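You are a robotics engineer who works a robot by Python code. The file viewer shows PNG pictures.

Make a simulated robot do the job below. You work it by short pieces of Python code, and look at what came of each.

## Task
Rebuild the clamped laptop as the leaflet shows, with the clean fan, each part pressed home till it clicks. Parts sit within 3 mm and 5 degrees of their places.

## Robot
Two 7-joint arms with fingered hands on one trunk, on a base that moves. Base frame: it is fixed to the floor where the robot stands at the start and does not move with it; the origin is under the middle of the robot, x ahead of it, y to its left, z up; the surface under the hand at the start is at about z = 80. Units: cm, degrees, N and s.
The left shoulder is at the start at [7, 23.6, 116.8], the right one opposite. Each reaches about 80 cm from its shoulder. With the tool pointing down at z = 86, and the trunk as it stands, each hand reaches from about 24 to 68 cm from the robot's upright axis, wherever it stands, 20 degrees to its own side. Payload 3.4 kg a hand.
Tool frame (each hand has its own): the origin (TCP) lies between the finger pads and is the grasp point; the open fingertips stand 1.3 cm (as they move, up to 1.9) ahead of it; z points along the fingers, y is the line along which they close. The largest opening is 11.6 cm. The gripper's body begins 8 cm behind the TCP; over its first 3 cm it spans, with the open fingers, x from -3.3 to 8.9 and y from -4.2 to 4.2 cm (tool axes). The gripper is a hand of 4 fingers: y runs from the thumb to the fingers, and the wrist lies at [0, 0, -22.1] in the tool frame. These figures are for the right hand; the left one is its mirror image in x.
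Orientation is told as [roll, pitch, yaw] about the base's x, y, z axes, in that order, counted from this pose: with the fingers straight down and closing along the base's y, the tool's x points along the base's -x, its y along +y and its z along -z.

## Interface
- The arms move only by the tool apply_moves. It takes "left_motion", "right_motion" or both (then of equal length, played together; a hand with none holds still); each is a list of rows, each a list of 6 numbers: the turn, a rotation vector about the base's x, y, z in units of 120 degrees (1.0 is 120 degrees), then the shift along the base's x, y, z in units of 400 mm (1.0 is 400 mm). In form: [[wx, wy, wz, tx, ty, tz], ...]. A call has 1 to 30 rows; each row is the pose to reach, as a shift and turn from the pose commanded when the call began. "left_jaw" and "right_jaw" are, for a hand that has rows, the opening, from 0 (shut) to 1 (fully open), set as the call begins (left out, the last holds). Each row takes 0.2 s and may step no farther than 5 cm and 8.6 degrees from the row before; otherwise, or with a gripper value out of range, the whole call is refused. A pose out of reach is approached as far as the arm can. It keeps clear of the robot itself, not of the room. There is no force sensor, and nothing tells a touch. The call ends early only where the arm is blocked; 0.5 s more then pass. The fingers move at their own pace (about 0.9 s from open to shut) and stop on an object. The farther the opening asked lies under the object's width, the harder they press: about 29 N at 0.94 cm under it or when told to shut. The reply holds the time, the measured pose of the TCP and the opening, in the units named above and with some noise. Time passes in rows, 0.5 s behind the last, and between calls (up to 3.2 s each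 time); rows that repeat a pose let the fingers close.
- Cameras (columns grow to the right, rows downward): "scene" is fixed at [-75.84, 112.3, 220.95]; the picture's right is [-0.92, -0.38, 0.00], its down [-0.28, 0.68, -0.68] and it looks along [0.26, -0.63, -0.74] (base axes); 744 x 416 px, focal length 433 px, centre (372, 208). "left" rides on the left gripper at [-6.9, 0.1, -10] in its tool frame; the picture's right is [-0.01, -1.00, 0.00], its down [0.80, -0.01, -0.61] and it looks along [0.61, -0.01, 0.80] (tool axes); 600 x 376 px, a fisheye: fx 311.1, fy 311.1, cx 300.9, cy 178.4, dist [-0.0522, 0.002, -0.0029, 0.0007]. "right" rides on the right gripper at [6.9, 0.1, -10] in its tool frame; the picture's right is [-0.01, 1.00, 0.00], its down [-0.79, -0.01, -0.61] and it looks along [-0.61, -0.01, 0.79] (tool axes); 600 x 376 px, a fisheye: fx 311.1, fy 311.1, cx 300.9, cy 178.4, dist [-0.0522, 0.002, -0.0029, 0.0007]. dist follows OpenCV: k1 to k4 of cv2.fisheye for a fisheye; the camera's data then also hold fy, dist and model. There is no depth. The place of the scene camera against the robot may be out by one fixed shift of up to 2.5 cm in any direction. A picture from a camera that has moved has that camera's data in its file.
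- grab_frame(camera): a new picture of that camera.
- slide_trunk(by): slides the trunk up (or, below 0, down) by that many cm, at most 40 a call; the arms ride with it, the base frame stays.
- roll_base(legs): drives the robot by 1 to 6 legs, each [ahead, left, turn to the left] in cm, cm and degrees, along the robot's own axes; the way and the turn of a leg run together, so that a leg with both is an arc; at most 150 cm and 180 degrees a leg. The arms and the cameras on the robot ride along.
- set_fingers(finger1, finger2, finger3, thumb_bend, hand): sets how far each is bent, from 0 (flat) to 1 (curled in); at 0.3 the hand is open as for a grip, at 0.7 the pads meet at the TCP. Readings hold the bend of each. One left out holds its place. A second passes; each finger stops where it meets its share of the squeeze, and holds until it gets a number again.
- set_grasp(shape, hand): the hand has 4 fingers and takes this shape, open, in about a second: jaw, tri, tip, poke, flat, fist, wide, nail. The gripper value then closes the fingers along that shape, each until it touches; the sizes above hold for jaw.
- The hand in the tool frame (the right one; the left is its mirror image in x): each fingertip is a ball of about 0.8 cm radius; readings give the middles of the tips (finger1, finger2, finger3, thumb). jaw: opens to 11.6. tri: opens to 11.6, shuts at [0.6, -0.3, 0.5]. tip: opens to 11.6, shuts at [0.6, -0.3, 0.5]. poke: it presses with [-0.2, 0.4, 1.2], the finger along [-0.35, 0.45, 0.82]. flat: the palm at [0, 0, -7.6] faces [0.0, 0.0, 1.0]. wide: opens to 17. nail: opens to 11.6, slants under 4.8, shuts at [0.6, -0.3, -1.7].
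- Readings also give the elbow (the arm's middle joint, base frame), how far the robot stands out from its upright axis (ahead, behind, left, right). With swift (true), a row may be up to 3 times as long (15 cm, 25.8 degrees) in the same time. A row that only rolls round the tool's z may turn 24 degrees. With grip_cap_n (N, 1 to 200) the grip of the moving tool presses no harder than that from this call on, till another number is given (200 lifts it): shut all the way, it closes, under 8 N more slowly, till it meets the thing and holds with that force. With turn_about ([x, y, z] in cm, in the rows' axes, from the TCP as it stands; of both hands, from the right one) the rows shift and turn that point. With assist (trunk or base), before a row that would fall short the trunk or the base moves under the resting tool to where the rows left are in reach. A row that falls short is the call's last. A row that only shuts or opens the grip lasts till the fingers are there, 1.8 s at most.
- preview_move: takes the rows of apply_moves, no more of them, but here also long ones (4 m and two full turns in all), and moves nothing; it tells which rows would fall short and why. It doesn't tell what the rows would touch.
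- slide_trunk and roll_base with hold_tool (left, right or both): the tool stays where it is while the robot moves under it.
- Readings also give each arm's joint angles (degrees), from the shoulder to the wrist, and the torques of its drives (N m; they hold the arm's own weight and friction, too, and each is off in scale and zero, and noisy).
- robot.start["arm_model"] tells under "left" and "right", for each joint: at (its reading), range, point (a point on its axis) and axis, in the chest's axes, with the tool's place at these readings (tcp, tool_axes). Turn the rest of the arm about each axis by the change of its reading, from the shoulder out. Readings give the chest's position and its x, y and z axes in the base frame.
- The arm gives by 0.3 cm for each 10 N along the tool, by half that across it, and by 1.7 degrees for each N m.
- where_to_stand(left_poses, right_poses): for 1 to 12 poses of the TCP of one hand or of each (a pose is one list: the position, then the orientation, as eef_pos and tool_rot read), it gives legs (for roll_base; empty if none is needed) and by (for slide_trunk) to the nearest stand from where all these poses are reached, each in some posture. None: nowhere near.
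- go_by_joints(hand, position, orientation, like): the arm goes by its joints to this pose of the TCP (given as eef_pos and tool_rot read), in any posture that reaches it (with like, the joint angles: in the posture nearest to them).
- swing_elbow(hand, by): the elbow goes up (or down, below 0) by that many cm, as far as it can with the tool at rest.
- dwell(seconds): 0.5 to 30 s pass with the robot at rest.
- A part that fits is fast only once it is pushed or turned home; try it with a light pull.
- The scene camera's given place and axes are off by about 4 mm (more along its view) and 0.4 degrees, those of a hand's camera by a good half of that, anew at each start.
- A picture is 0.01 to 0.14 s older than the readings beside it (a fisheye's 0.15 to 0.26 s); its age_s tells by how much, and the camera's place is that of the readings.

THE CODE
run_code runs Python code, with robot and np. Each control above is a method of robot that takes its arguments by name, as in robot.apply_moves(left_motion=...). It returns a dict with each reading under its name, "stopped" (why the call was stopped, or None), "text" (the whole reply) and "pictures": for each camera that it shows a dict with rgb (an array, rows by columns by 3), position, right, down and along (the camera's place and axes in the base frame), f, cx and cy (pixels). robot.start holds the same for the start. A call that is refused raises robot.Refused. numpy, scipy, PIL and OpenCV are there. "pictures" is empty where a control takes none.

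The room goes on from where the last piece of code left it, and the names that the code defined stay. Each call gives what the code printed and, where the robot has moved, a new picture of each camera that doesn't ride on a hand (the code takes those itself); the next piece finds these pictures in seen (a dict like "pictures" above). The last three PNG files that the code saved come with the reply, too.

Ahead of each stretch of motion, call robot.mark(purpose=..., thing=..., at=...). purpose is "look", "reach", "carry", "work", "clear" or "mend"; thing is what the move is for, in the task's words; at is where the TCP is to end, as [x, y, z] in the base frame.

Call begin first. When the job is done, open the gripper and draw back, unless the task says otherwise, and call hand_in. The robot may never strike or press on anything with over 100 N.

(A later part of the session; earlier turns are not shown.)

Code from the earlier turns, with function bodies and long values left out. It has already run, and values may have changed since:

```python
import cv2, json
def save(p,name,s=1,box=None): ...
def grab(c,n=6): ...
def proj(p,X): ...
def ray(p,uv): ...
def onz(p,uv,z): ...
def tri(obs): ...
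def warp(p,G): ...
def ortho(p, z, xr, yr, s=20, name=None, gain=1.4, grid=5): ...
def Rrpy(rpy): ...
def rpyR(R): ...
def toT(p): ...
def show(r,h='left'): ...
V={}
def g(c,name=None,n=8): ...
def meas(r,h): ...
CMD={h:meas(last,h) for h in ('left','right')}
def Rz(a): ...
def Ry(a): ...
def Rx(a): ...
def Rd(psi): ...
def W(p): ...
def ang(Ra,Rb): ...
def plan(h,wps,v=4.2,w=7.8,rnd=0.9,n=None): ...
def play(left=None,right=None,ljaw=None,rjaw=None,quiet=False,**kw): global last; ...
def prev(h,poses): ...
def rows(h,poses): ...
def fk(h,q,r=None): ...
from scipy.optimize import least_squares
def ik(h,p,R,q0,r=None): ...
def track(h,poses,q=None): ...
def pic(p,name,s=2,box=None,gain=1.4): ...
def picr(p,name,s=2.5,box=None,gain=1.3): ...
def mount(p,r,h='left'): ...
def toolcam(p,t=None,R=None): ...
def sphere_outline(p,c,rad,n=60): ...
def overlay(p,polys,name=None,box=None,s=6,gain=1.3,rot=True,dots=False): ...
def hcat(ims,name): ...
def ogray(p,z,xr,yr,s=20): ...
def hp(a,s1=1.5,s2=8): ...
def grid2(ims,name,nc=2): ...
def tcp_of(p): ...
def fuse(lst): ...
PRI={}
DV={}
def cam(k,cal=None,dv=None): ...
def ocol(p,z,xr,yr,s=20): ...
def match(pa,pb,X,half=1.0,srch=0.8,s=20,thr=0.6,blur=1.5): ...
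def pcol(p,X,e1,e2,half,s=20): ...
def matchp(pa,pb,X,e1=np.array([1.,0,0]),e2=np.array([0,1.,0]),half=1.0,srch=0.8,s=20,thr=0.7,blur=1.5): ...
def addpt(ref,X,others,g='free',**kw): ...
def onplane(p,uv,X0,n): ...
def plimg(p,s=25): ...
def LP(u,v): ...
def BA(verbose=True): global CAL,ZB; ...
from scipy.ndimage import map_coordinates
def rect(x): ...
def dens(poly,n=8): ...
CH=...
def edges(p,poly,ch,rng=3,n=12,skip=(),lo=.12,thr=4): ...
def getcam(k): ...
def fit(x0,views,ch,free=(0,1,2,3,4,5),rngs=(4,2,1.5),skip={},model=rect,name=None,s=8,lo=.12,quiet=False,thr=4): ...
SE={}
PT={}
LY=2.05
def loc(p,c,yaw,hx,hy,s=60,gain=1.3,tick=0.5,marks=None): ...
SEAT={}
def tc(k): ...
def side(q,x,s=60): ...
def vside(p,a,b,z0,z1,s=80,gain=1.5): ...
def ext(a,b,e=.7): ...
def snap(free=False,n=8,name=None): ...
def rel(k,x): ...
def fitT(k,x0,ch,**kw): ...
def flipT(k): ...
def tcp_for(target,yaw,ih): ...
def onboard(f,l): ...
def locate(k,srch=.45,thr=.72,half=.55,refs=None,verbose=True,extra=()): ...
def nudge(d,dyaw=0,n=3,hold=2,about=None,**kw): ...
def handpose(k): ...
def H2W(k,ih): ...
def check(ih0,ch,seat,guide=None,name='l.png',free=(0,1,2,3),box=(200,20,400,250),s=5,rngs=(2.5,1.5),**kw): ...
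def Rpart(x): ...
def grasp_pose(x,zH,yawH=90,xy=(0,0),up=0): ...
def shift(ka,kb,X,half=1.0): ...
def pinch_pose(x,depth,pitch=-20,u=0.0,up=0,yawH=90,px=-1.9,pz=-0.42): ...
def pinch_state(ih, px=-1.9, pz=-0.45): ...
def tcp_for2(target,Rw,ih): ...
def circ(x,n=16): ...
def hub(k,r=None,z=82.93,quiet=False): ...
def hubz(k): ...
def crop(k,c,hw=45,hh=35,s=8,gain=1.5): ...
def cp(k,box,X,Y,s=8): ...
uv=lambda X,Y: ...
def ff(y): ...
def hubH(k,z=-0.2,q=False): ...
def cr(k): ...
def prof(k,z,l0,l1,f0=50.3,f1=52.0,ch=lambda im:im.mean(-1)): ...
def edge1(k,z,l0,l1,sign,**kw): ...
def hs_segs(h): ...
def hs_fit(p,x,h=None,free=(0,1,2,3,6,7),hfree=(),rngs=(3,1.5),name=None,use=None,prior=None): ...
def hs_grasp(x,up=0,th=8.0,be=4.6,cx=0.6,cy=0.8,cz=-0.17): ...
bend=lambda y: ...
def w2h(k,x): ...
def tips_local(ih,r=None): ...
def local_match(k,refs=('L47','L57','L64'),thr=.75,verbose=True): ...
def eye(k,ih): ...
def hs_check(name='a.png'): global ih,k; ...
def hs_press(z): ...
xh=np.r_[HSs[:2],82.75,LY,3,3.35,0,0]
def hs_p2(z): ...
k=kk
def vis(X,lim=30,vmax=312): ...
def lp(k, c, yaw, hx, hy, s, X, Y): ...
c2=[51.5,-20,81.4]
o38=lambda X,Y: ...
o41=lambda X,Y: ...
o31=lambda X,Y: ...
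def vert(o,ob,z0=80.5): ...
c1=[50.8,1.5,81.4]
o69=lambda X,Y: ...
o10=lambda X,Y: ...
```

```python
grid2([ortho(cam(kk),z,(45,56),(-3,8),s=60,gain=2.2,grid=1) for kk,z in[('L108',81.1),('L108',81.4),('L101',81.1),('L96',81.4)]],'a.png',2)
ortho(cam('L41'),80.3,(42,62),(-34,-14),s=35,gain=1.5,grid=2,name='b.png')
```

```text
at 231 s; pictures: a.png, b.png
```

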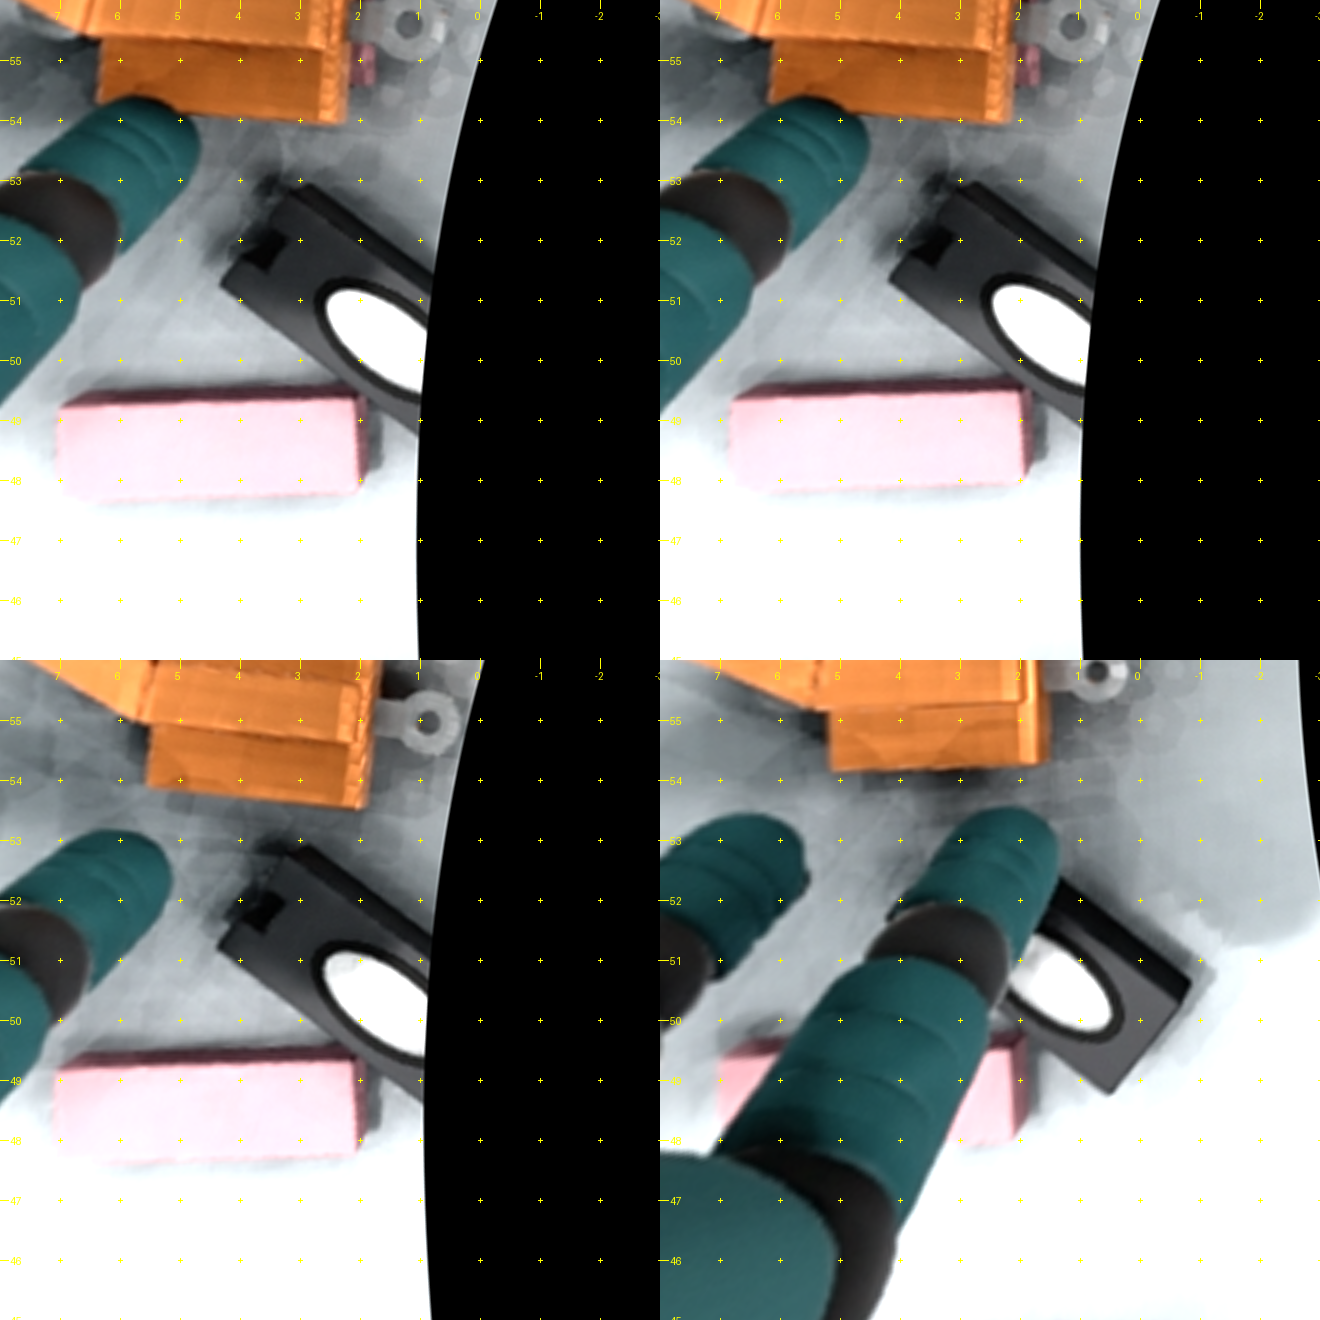

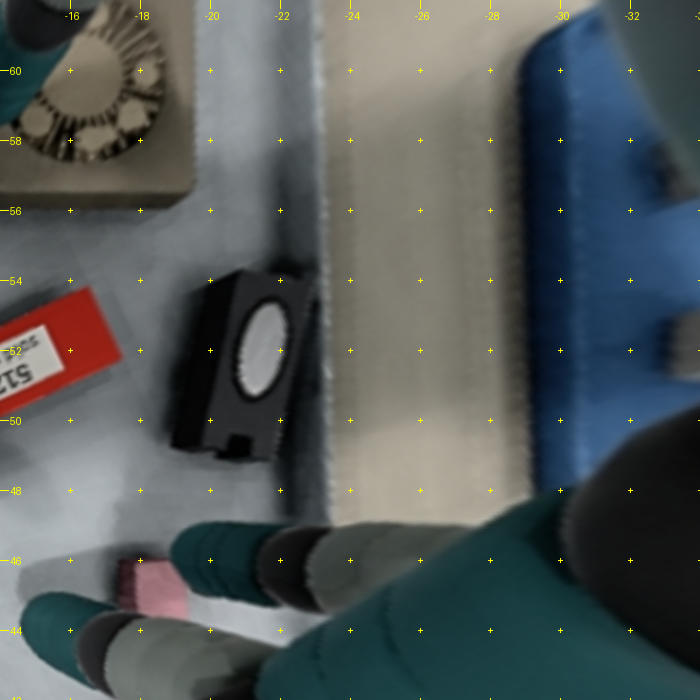

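```python
robot.mark(purpose='clear',thing='heat sink',at=W([53.1,46.6,86]))
p0,R0=CMD['left']
play(left=[(p0,R0)]*2+plan('left',[(p0+[0,0,2.5],R0,1.5)],rnd=0.5)+[(p0+[0,0,2.5],R0)],ljaw=0.34,grip_cap_n=20,quiet=True)
k0=k;kk=snap();DV[kk]=DV[k0].copy();k=kk;ih=w2h(k,xh);hs_check('b.png');x=H2W(k,ih)
if x[2]<82.95:
    PT['spk1']=np.r_[50.68,1.81,81.4,52,4.6,1.95,0,0]
    pg,Rg=grasp_pose(PT['spk1'],-0.47,180,xy=(-0.1,-0.42));print(pg,rpyR(Rg))
    robot.mark(purpose='reach',thing='speaker',at=W(pg))
    pg=pg+[0.12,-0.15,-0.1]
    pp=plan('left',[(np.array([52.8,42,87.8]),R0),(pg+[0,6,5.3],Rg),(pg+[0,0,3],Rg),(pg+[0,0,1.5],Rg,1.5)])
    print(track('left',pp));play(left=pp+[pp[-1]]*2,ljaw=0.233)
    k=snap(name='a.png')
```

```text
L119 tcp [53.14 46.75 86.28] [  0.3   0.1 -99.8] -cmd [0.05 0.11 0.18]
L120 tcp [53.14 46.75 86.28] [  0.3   0.1 -99.8] -cmd [0.05 0.11 0.18]
L120 located 51 inl 27 med 0.97 dv [-0.07  0.06 -0.28 -0.13 -0.03 -0.03] tcp-cmd [-0.02  0.17 -0.09]
33 median resid [-0.014 -0.006  0.   ] [0.039 0.018 0.   ]
[2.7, -0.01, -3.35, 102.02, 3.0, 3.35, 0.33, -1.05] {} n 70 med 0.09
part [52.62, 44.15, 82.66, 2.17, 3.0, 3.35, 0.27, -1.37] off [ 0.04  0.08 -0.07] eye-pin [ 0.01  0.01 -0.38]
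[[3.07, 0.28, 2.9], [3.83, 3.99, 2.81], [-1.62, 5.08, 2.85], [-2.44, 1.38, 2.87]]
[50.94939837  1.47262111 81.87      ] [   0.    0. -128.]
(array([ 62.9,  27.3, -81. , 102.9,  65.9, -91.4,  35.1]), np.float64(0.0))
t 236.6 stopped None | posT [51.12  1.48 83.33] rpyT [ 1.000e-01 -1.000e-01 -1.278e+02] w 2.69
  q [66.4, 28.5, -84.2, 104.6, 68.4, -89.4, 37.1] tq [14.83, 0.49, 3.93, 3.12, 0.02, -0.01, 0.01] tips [[-1.94, 2.12, 0.53], [1.9, 2.08, 0.51], [1.96, -2.18, 0.5], [-1.91, -2.19, 0.51]]
  err [0.05 0.16 0.06] [-0.1 -0.   0.2]
L121 tcp [50.96  1.46 83.52] [ 2.000e-01 -1.000e-01 -1.278e+02] -cmd [-0.11  0.14  0.25]
at 237 s; pictures: scene, b.png, a.png
```

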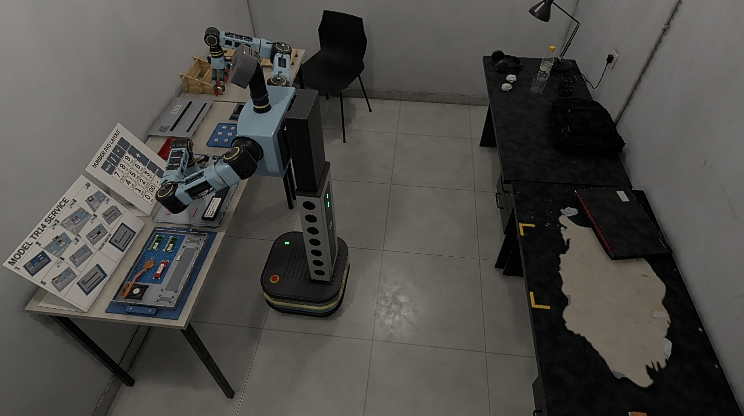

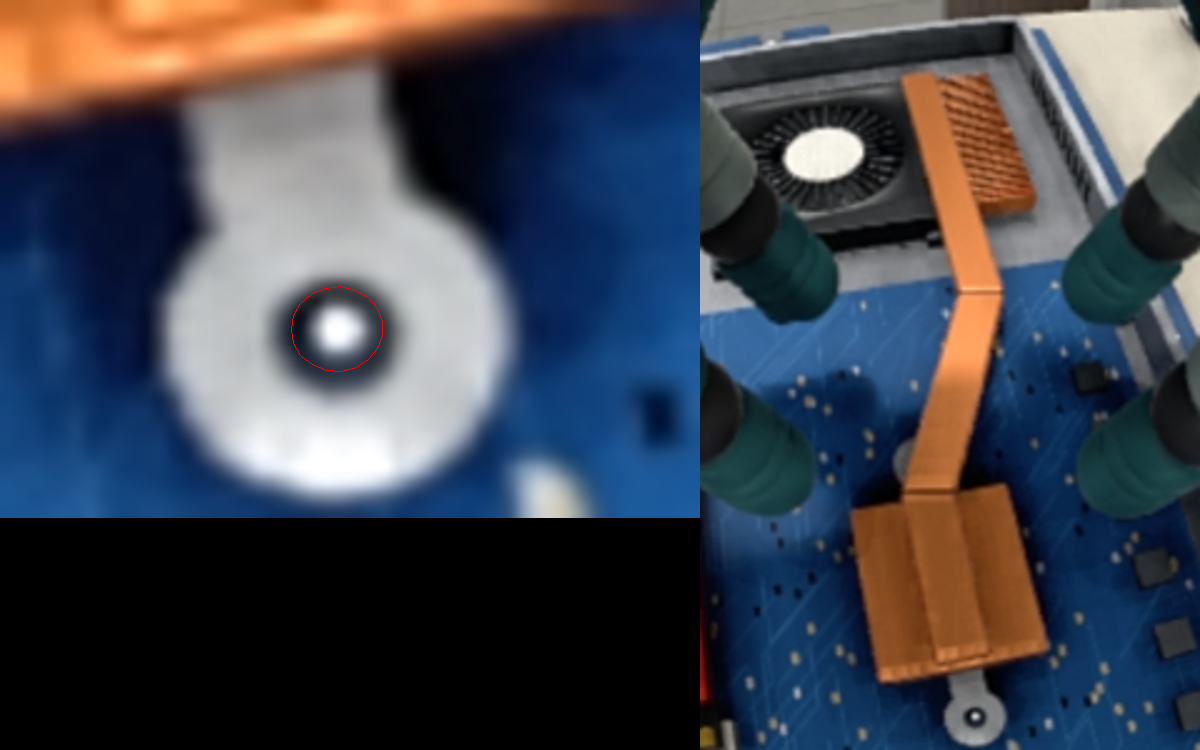

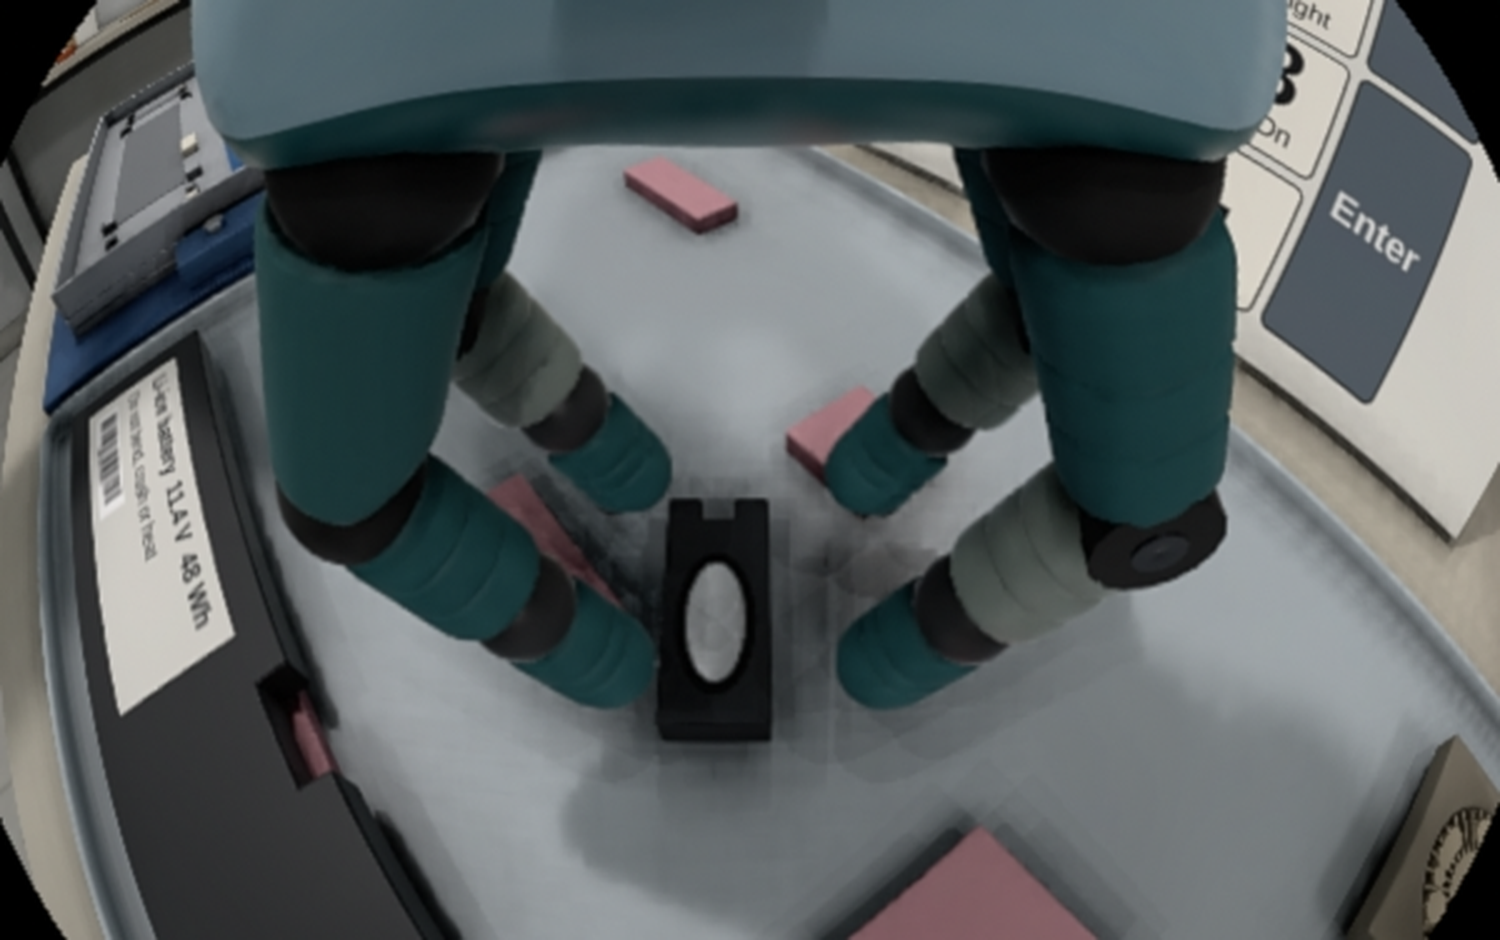

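```python
def seg_fit(p,x,segs,h,free=(0,1,2,3),hfree=(),rngs=(3,1.5),name=None,use=None,n=8,s=6,thr=3,gain=2.2,quiet=False):
    h=dict(h);x=np.array(x,float);free=list(free);IM={}
    T=lambda x,P:x[:3]+np.array(P)@Rpart(x).T
    for rng in rngs:
        E=[]
        for j,(A,B,Cc,ch) in enumerate(segs(h)):
            if use is not None and j not in use: continue
            if ch not in IM:IM[ch]=cv2.GaussianBlur(CH[ch](p['rgb']).astype(np.float32),(0,0),.5)
            A,B=np.array(A,float),np.array(B,float)
            for t in (np.linspace(0,1,n) if np.linalg.norm(A-B)>.05 else [0]):
                X=T(x,A*(1-t)+B*t);u=proj(p,X);d=proj(p,T(x,A*(1-t-.01)+B*(t+.01)))-u;d/=np.linalg.norm(d);nn=np.array([-d[1],d[0]])
                if not(4<u[0]<595 and 4<u[1]<371):continue
                if nn@(u-proj(p,T(x,Cc)))<0:nn=-nn
                ss=np.arange(-rng-.5,rng+.51,.1);pts=u+ss[:,None]*nn;v=map_coordinates(IM[ch],[pts[:,1],pts[:,0]],order=3,mode='nearest');gr=v[:-10]-v[10:];i=np.argmax(gr)
                if gr[i]>thr and 0<i<len(gr)-1:E.append((j,t,u+ss[5:-5][i]*nn,nn))
        def f(y):
            z=x.copy();z[free]=y[:len(free)];hh=dict(h);hh.update(zip(hfree,y[len(free):]));S=segs(hh)
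            X=T(z,[np.array(S[j][0])*(1-t)+np.array(S[j][1])*t for j,t,_,_ in E]);return ((proj(p,X)-np.array([e[2] for e in E]))*np.array([e[3] for e in E])).sum(1)
        so=least_squares(f,np.r_[x[free],[h[n_] for n_ in hfree]],loss='cauchy',f_scale=.4);x[free]=so.x[:len(free)];h.update(zip(hfree,so.x[len(free):]))
    if not quiet:print(np.round(x,2).tolist(),{n_:round(float(h[n_]),2) for n_ in hfree},'n',len(E),'med',round(np.median(abs(so.fun)),2))
    if name: overlay(p,[T(x,np.linspace(s_[0],s_[1],8)) for s_ in segs(h)],name,s=s,gain=gain)
    return x,h
SP={'a':2.3,'b':0.975,'t':0.9,'ea':1.25,'eb':0.56,'eu':-0.15}
def sp_segs(h):
    a,b,t=h['a'],h['b'],h['t'];O=(0,0,0)
    S=[((-1.1,b,0),(1.1,b,0),O,'dark'),((-1.1,-b,0),(1.1,-b,0),O,'dark'),((a,.45,0),(a,.85,0),O,'dark'),((a,-.45,0),(a,-.85,0),O,'dark'),
       ((-a,-.8,-t),(-a,.8,-t),(-a,0,0),'dark'),((a-.5,-.2,0),(a-.5,.2,0),O,'dark'),((-2.1,b,0),(2.1,b,0),O,'dark'),((-2.1,-b,0),(2.1,-b,0),O,'dark')]
    for an in np.linspace(0,2*np.pi,25)[:-1]:
        P=lambda q:(h['eu']+h['ea']*np.cos(q),h['eb']*np.sin(q),0.02);S.append((P(an),P(an+.02),(h['eu'],0,0),'bright'))
    return S
ELL=list(range(8,32))
x0=w2h(k,PT['spk1']);x0[2]=81.4-83.4
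ih,SP=seg_fit(flipT(k),x0,sp_segs,SP,free=(0,1,3),hfree=('a','b','ea','eb','eu'),use=[2,3,4,6,7]+ELL,rngs=(5,3,1.5),name='b.png',s=8)
print(tips_local(ih))
loc(k,np.r_[H2W(k,ih)[:2],81.2],H2W(k,ih)[3],3.5,3.5,s=100,gain=2.2).save('a.png')
```

```text
[-0.05, -0.59, -2.0, 180.75, 4.6, 1.95, 0.2, -0.11] {'a': 2.39, 'b': 0.99, 'ea': 1.22, 'eb': 0.54, 'eu': -0.36} n 64 med 0.06
[[-2.02 -2.68  1.48]
 [ 1.82 -2.69  1.5 ]
 [ 1.94  1.57  1.49]
 [-1.93  1.63  1.49]]
at 237 s; pictures: b.png, a.png
```

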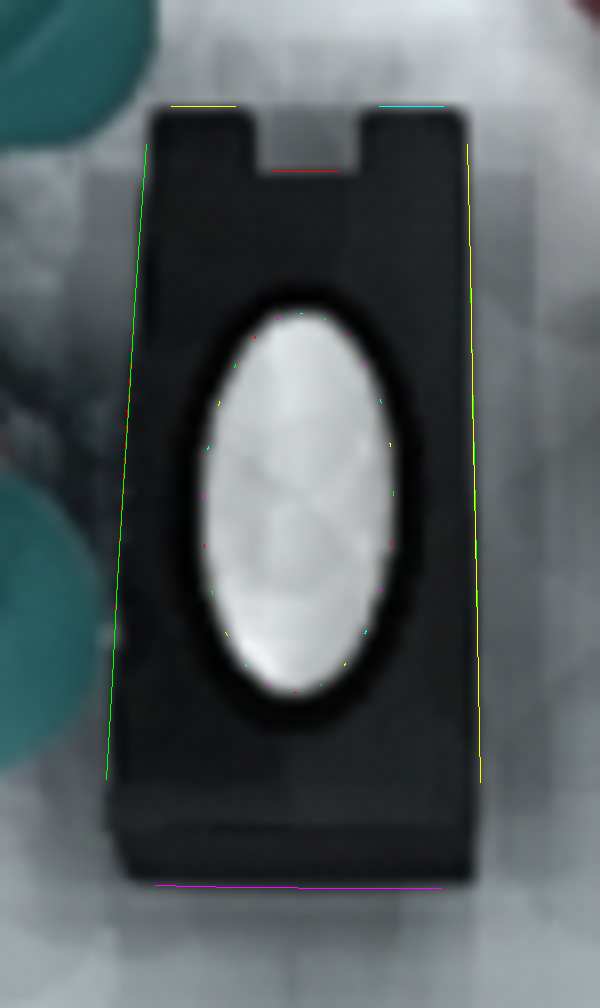

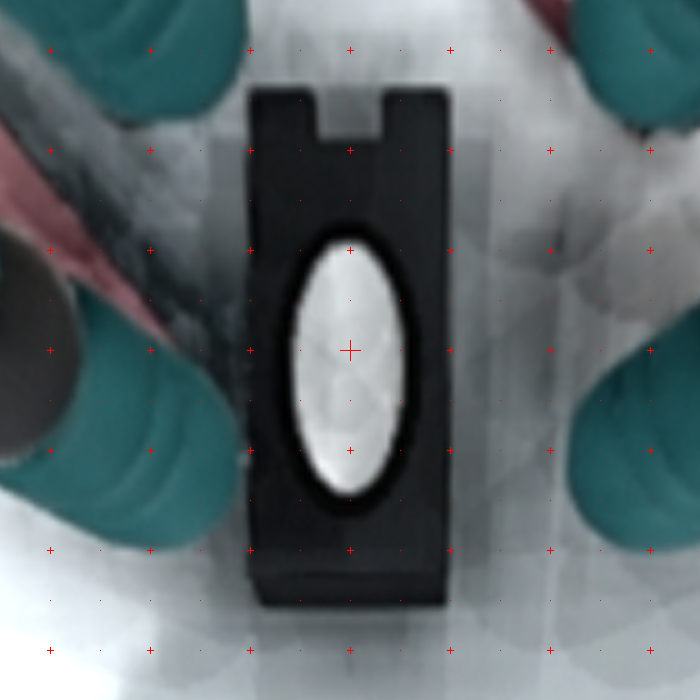

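```python
SP['a']=2.39
def sp_check(use=[0,1,2,3,4]+ELL,free=(0,1,2,3),name='a.png',rngs=(5,3,1.5)):
    global k,ih
    k=snap();ih,_=seg_fit(flipT(k),ih,sp_segs,SP,free=free,use=use,rngs=rngs)
    print(tips_local(ih).tolist(),np.round(H2W(k,ih),2).tolist())
    hcat([overlay(flipT(k),[ih[:3]+np.linspace(s_[0],s_[1],8)@Rpart(ih).T for s_ in sp_segs(SP)],None,box=(215,45,385,215),s=6,gain=2.4)],name)
nudge([-0.1,0,-1.48],dyaw=0.5,n=5,hold=2);ih=ih+[0,0.1,1.48,-.5,0,0,0,0];sp_check()
```

```text
t 238.1 stopped None | posT [50.98  1.44 81.94] rpyT [ 1.000e-01 -1.000e-01 -1.278e+02] w 2.69
  q [65.0, 28.2, -85.3, 103.4, 66.8, -87.8, 36.7] tq [14.45, -0.53, 3.69, 2.44, 0.03, 0.11, -0.05] tips [[-1.94, 2.12, 0.53], [1.9, 2.08, 0.51], [1.96, -2.18, 0.5], [-1.91, -2.19, 0.51]]
  err [0.01 0.12 0.15] [-0.1 -0.  -0.3]
L122 tcp [50.94  1.35 81.9 ] [ 1.000e-01 -0.000e+00 -1.278e+02] -cmd [-0.03  0.03  0.11]
[-0.14, -0.36, -0.5, 180.0, 4.6, 1.95, 0.2, -0.11] {} n 64 med 0.1
[[-2.08, -2.48, -0.02], [1.76, -2.44, -0.0], [1.82, 1.82, -0.01], [-2.05, 1.83, -0.01]] [50.75, 1.68, 81.4, 52.21, 4.6, 1.95, 0.07, -0.08]
at 238 s; pictures: scene, a.png
```

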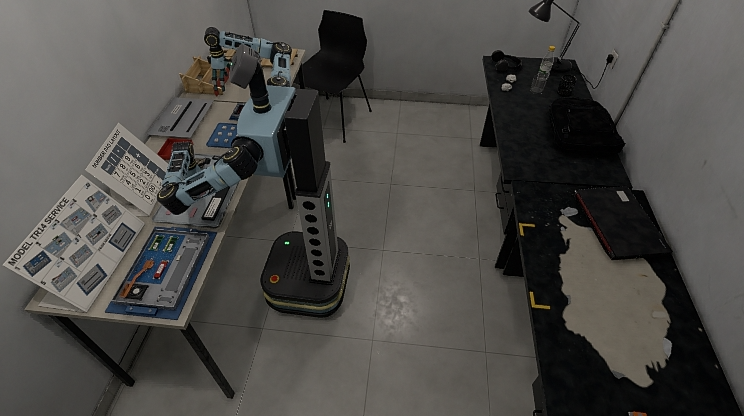

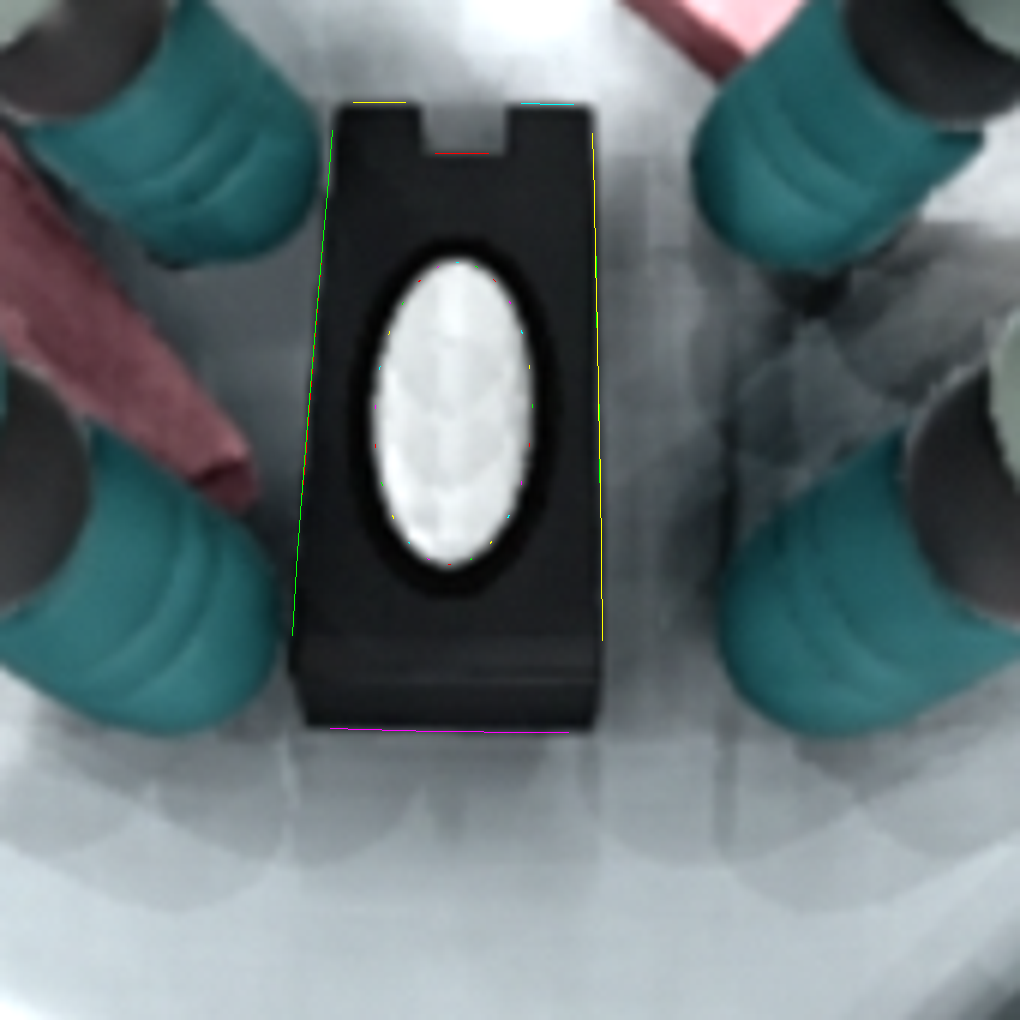

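```python
p0,R0=CMD['left']
play(left=[(p0+[0,0,z],R0) for z in(-0.05,-0.1,-0.12,-0.15,-0.15,-0.15,-0.15)],ljaw=0.0,grip_cap_n=4)
ih=ih+[0,0.33,0.08,0,0,0,0,0];sp_check()
```

```text
t 239.9 stopped None | posT [50.78  1.45 81.88] rpyT [ 1.000e-01 -1.000e-01 -1.278e+02] w 1.69
  q [64.8, 28.2, -85.3, 103.6, 66.7, -87.8, 37.0] tq [14.91, -0.15, 4.04, 2.95, 0.07, 0.0, -0.05] tips [[-1.96, 1.58, 0.46], [1.93, 1.59, 0.55], [1.94, -1.58, 0.36], [-1.85, -1.49, 0.39]]
  err [-0.19  0.13  0.24] [-0.1 -0.  -0.3]
L123 tcp [50.77  1.41 81.88] [ 2.000e-01 -1.000e-01 -1.278e+02] -cmd [-0.2   0.08  0.24]
[-0.15, -0.01, -0.36, 180.2, 4.6, 1.95, 0.2, -0.11] {} n 60 med 0.1
[[-2.12, -1.59, -0.09], [1.77, -1.61, -0.19], [1.79, 1.56, -0.01], [-2.0, 1.48, -0.03]] [50.85, 1.54, 81.52, 52.44, 4.6, 1.95, 0.02, -0.0]
at 240 s; pictures: scene, a.png
```

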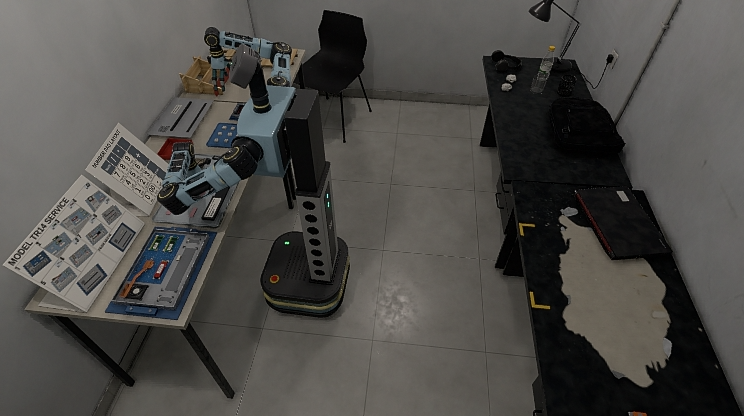

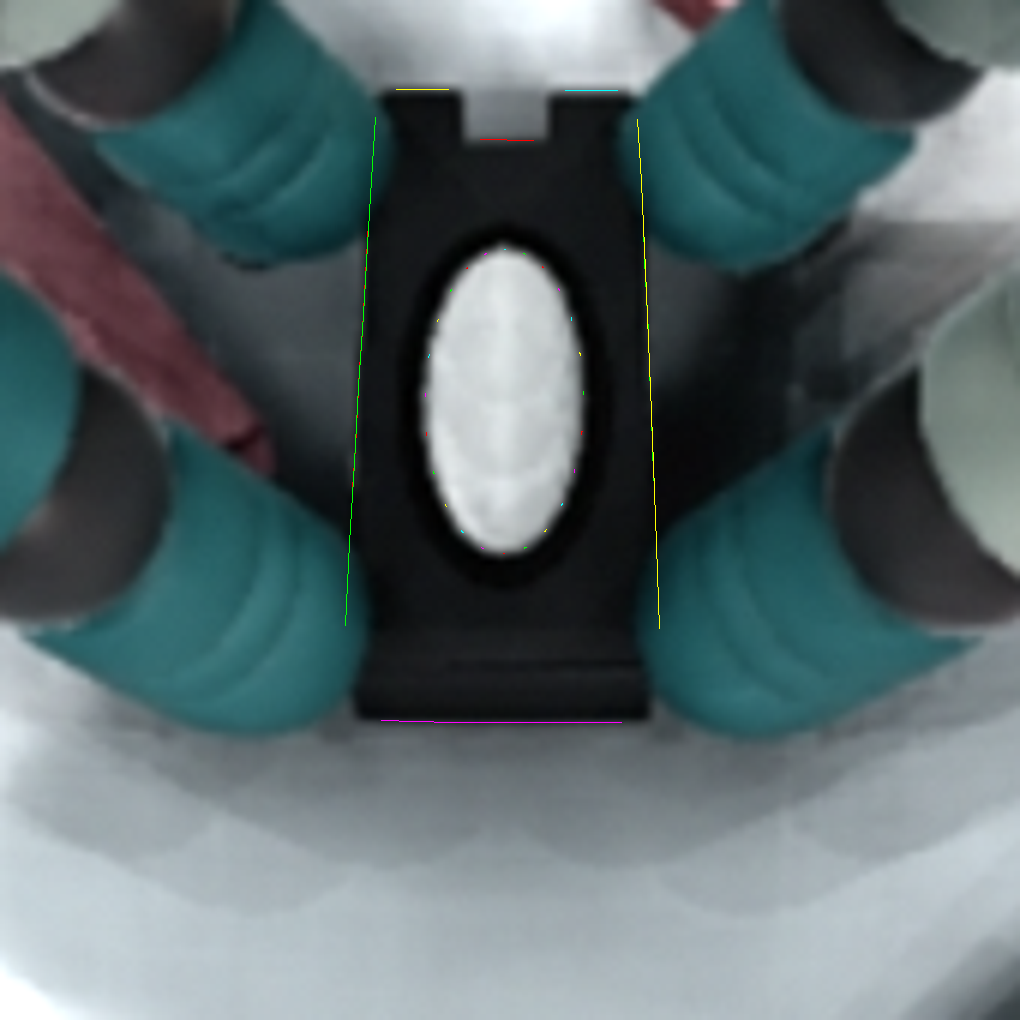

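```python
SEAT['spkL']=np.r_[SE['spkL'][:2]+Rz(LY)[:2,0]*0.11+[0,-0.04],81.93];SEAT['spkR']=np.r_[SE['spkR'][:2]+Rz(LY)[:2,0]*0.09,81.93]
robot.mark(purpose='carry',thing='speaker',at=W(SEAT['spkL']+[0,0,1.7]))
p0,R0=CMD['left']
pp=plan('left',[(p0+[0,0,1.6],R0,0.8)],rnd=0.6);play(left=pp+[pp[-1]]*1);sp_check(free=(0,1,2,3,7))
```

```text
t 241.2 stopped None | posT [50.87  1.35 83.27] rpyT [ 1.000e-01 -1.000e-01 -1.278e+02] w 1.7
  q [66.0, 28.3, -84.1, 104.7, 68.0, -89.5, 37.4] tq [15.73, -0.13, 4.29, 2.42, 0.06, -0.04, 0.01] tips [[-1.96, 1.58, 0.46], [1.93, 1.59, 0.55], [1.94, -1.58, 0.36], [-1.85, -1.49, 0.39]]
  err [-0.1   0.03  0.03] [-0.1 -0.  -0.3]
L124 tcp [50.74  1.28 83.34] [ 1.000e-01 -1.000e-01 -1.278e+02] -cmd [-0.23 -0.04  0.1 ]
[-0.17, -0.02, -0.39, 180.35, 4.6, 1.95, 0.2, -0.4] {} n 63 med 0.11
[[-2.14, -1.58, -0.05], [1.75, -1.62, -0.17], [1.78, 1.55, 0.01], [-2.01, 1.49, 0.0]] [50.83, 1.43, 82.95, 52.52, 4.6, 1.95, 0.06, -0.26]
at 241 s; pictures: scene, a.png
```

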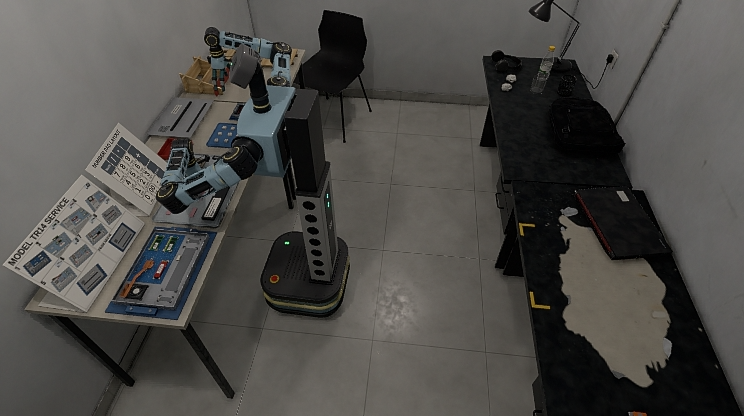

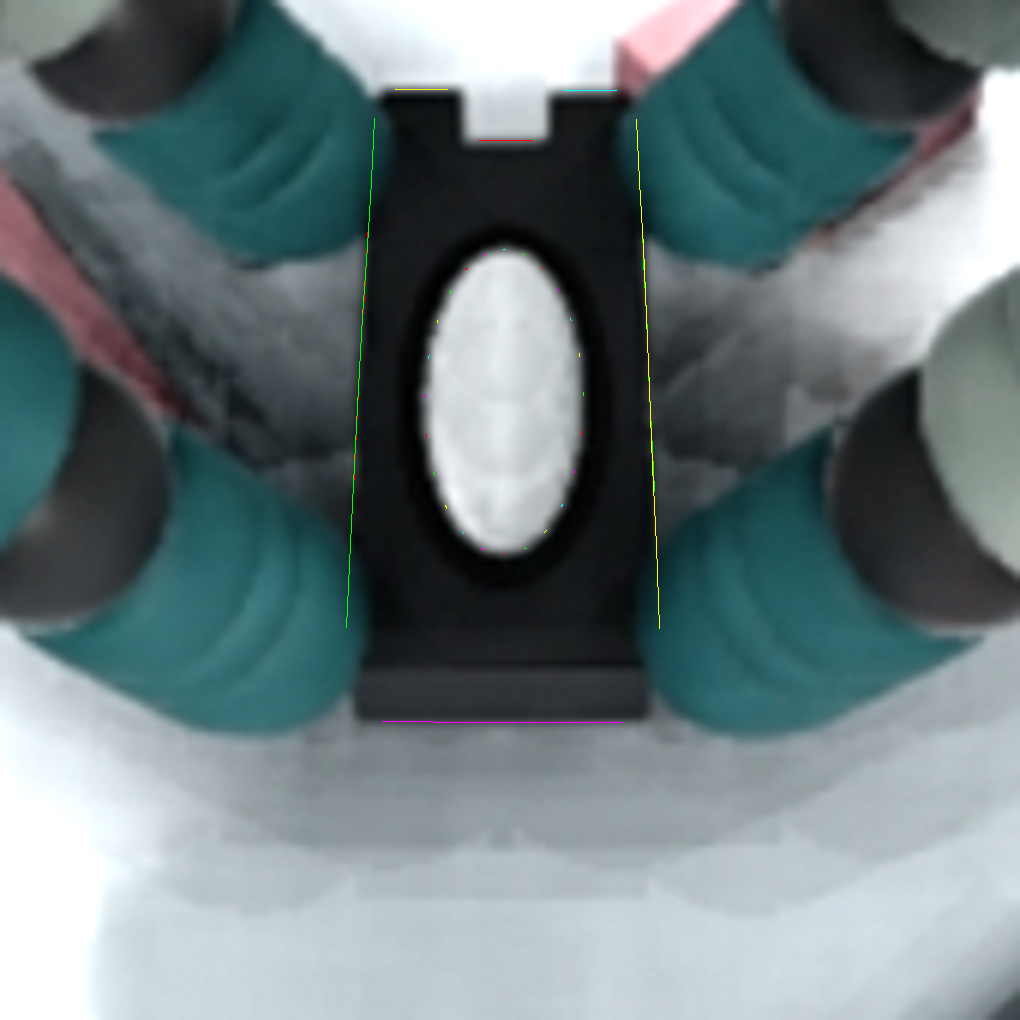

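```python
ih[6:]=0
pf,Rf=tcp_for(np.r_[SEAT['spkL'][:2],84.0],LY,ih);pf=pf+[0.12,-0.12,-0.1];print(pf,rpyR(Rf))
p0,R0=CMD['left']
pp=plan('left',[(p0+[-0.5,3,2.6],R0,3),(np.array([43,26,86.6]),Rd(-155)),(pf+[0.3,-5,2.0],Rf),(pf+[0,0,1.3],Rf,3),(pf,Rf,1.2)])
print(len(pp),track('left',pp));play(left=pp+[pp[-1]]*2)
sp_check();locate(k);picr(V[k],'b.png')
x=H2W(k,ih);print(x[:3]-SEAT['spkL'])
```

```text
[39.61410123 56.77250748 84.28512858] [   0.            0.         -178.30026377]
18 (array([  64.3,  103.5,  -89.2,   89.6,   96.6,  -65.9, -103.8]), np.float64(0.0))
t 245.9 stopped None | posT [39.57 56.84 84.38] rpyT [   0.     0.  -178.1] w 1.7
  q [66.4, 104.2, -90.8, 90.6, 96.0, -66.1, -103.2] tq [4.07, 4.85, 4.17, 0.08, 0.05, -0.01, 0.01] tips [[-1.96, 1.58, 0.46], [1.84, 1.56, 0.38], [1.94, -1.58, 0.36], [-1.85, -1.49, 0.39]]
  err [-0.05  0.06  0.09] [0.  0.  0.2]
L125 tcp [39.51 56.76 84.47] [ 1.000e-01  1.000e-01 -1.781e+02] -cmd [-0.11 -0.01  0.19]
[-0.18, -0.01, -0.37, 180.42, 4.6, 1.95, 0.0, 0.0] {} n 48 med 0.09
[[-2.15, -1.58, -0.09], [1.65, -1.58, -0.01], [1.78, 1.56, 0.01], [-2.01, 1.49, -0.02]] [39.68, 56.78, 84.1, 2.34, 4.6, 1.95, -0.06, -0.12]
L125 located 59 inl 57 med 0.22 dv [ 0.02  0.23  0.   -0.01  0.14 -0.09] tcp-cmd [-0.09  0.22  0.19]
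[0.04036921 0.09483593 2.17683748]
at 246 s; pictures: scene, a.png, b.png
```

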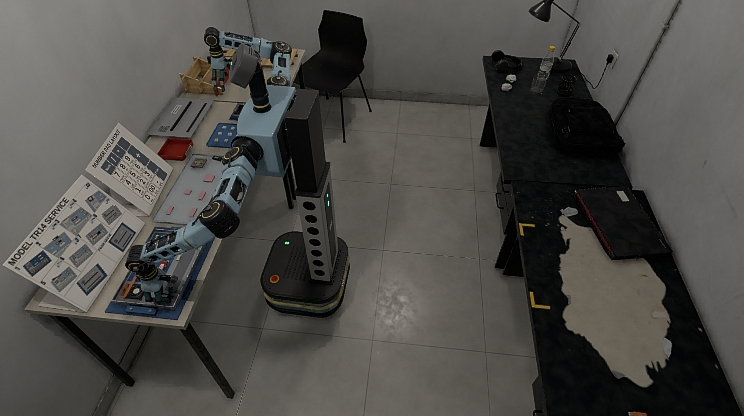

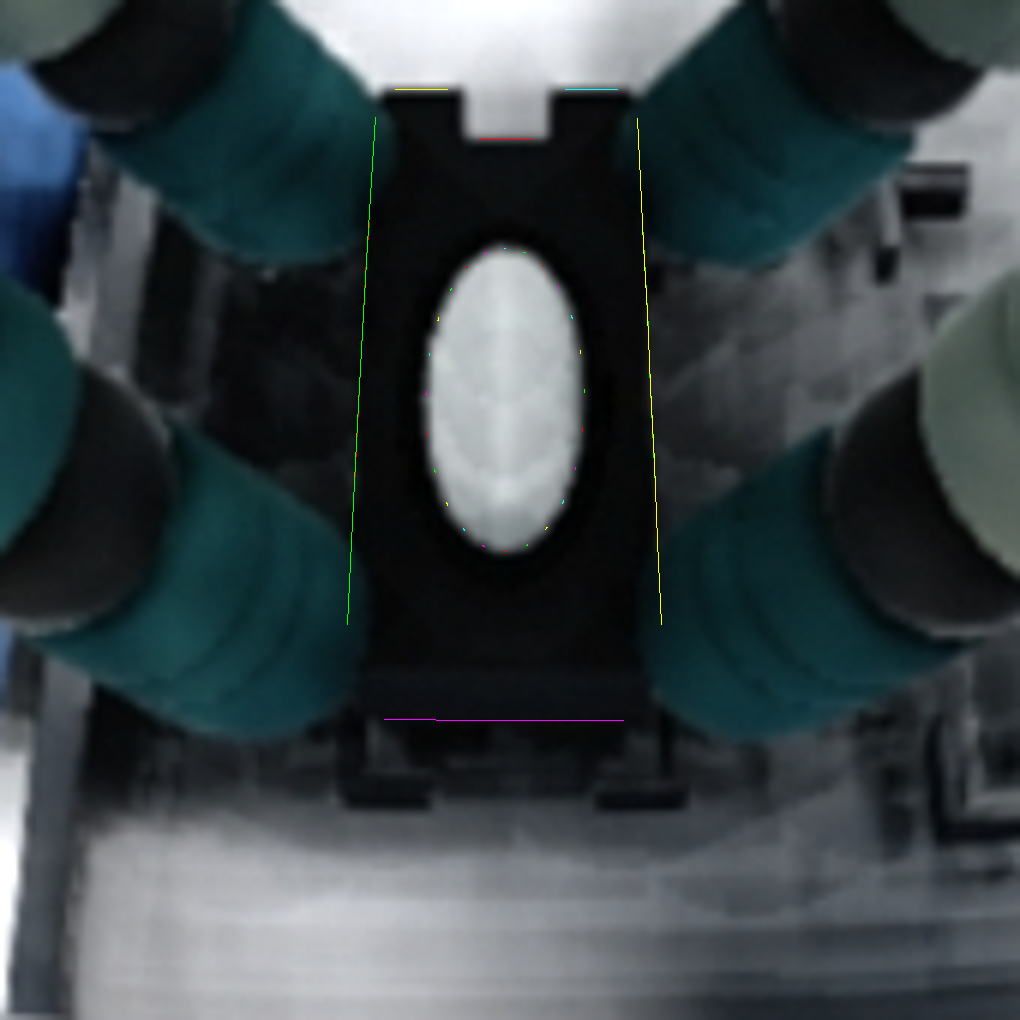

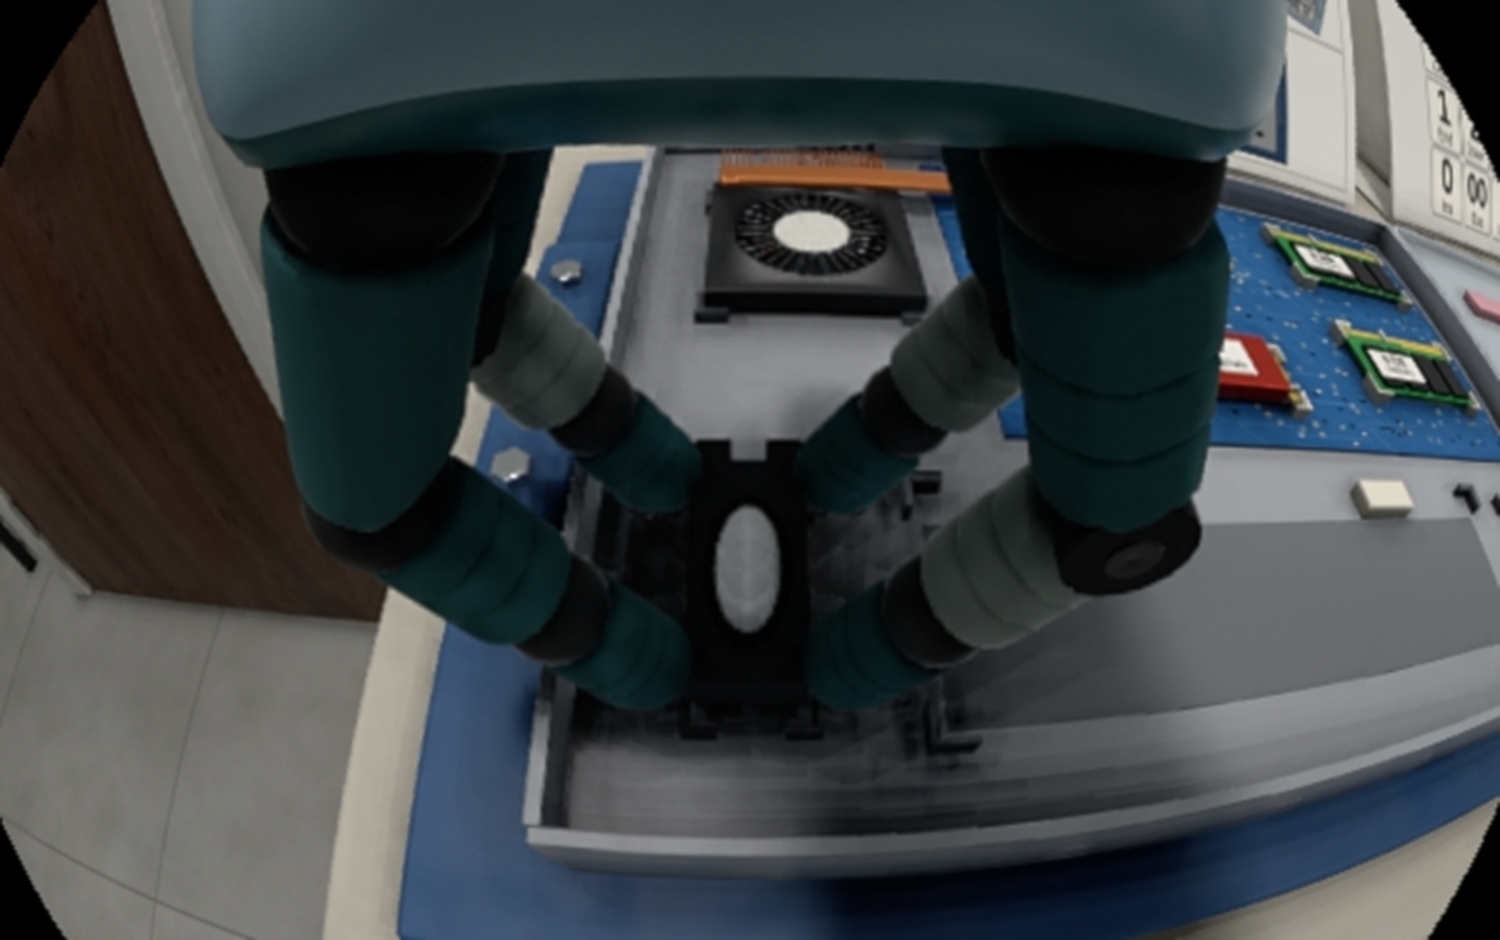

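```python
def seatview(k,seat,x,hx,hy,a,b,name='a.png',s=110,gain=5,zs=(81.93,82.28)):
    d=Rz(LY).T@np.r_[x[:2]-seat[:2],0]
    hcat([loc(k,np.r_[seat[:2],z],LY,hx,hy,s=s,gain=gain,marks=[(d[0]-a,d[0]+a,d[1]-b,d[1]+b)]) for z in zs],name)
seatview(k,SEAT['spkL'],x,3.6,2.2,2.39,0.99)
loc('L35',np.r_[SEAT['spkR'][:2],81.93],LY,3.6,2.2,s=110,gain=2).save('b.png')
```

```text
at 246 s; pictures: a.png, b.png
```

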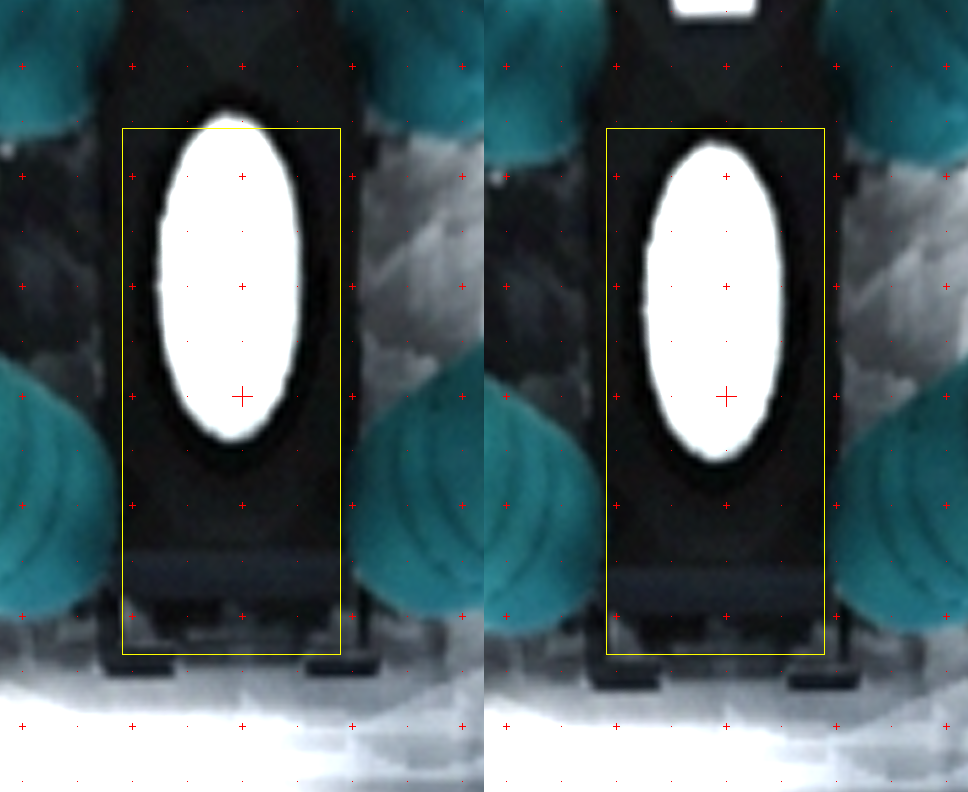

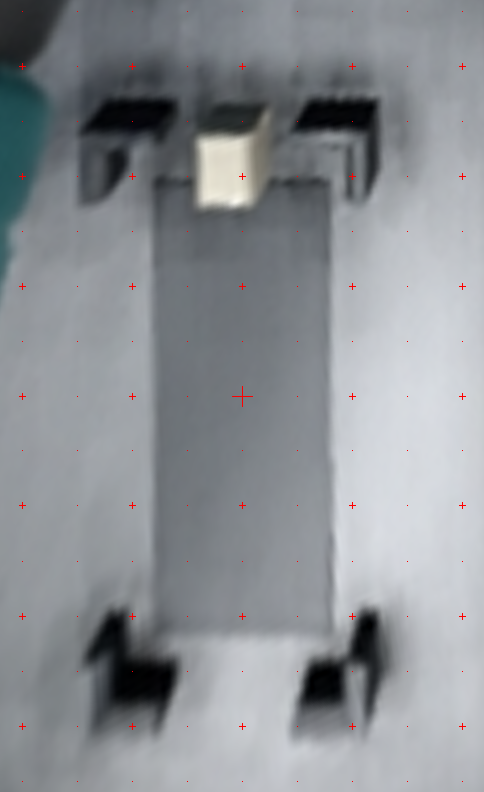

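```python
SEAT['spkL'][:2]+=Rz(LY)[:2,0]*0.09;SEAT['spkR'][:2]+=Rz(LY)[:2,0]*0.05
nudge([0.02,-0.04,-0.7],dyaw=-0.3,n=4,hold=2)
k0=k;sp_check(name='b.png');DV[k]=DV[k0]*.5;locate(k);x=H2W(k,ih);print(x[:3]-SEAT['spkL'],x[3]);seatview(k,SEAT['spkL'],x,3.6,2.2,2.39,0.99)
```

```text
t 247.1 stopped None | posT [39.57 56.9  83.71] rpyT [ 1.000e-01  1.000e-01 -1.785e+02] w 1.77
  q [65.9, 103.5, -91.6, 89.9, 96.2, -64.8, -103.8] tq [4.01, 4.49, 3.68, -0.66, -0.04, 0.05, -0.01] tips [[-1.89, 1.64, 0.43], [1.84, 1.56, 0.38], [1.94, -1.58, 0.36], [-1.85, -1.49, 0.39]]
  err [-0.06  0.16  0.12] [-0.1 -0.1  0.1]
L126 tcp [39.55 56.9  83.73] [ 1.000e-01  1.000e-01 -1.786e+02] -cmd [-0.09  0.16  0.15]
[-0.19, -0.02, -0.39, 180.28, 4.6, 1.95, 0.0, 0.0] {} n 42 med 0.1
[[-2.09, -1.65, -0.04], [1.64, -1.59, 0.01], [1.75, 1.55, 0.03], [-2.04, 1.48, -0.0]] [39.74, 56.93, 83.34, 1.7, 4.6, 1.95, -0.14, -0.09]
L126 located 62 inl 60 med 0.24 dv [-0.01 -0.03  0.01 -0.01  0.17 -0.15] tcp-cmd [-0.1   0.13  0.15]
[-0.01898777 -0.027627    1.42177459] 1.5409334962738042
at 247 s; pictures: scene, b.png, a.png
```

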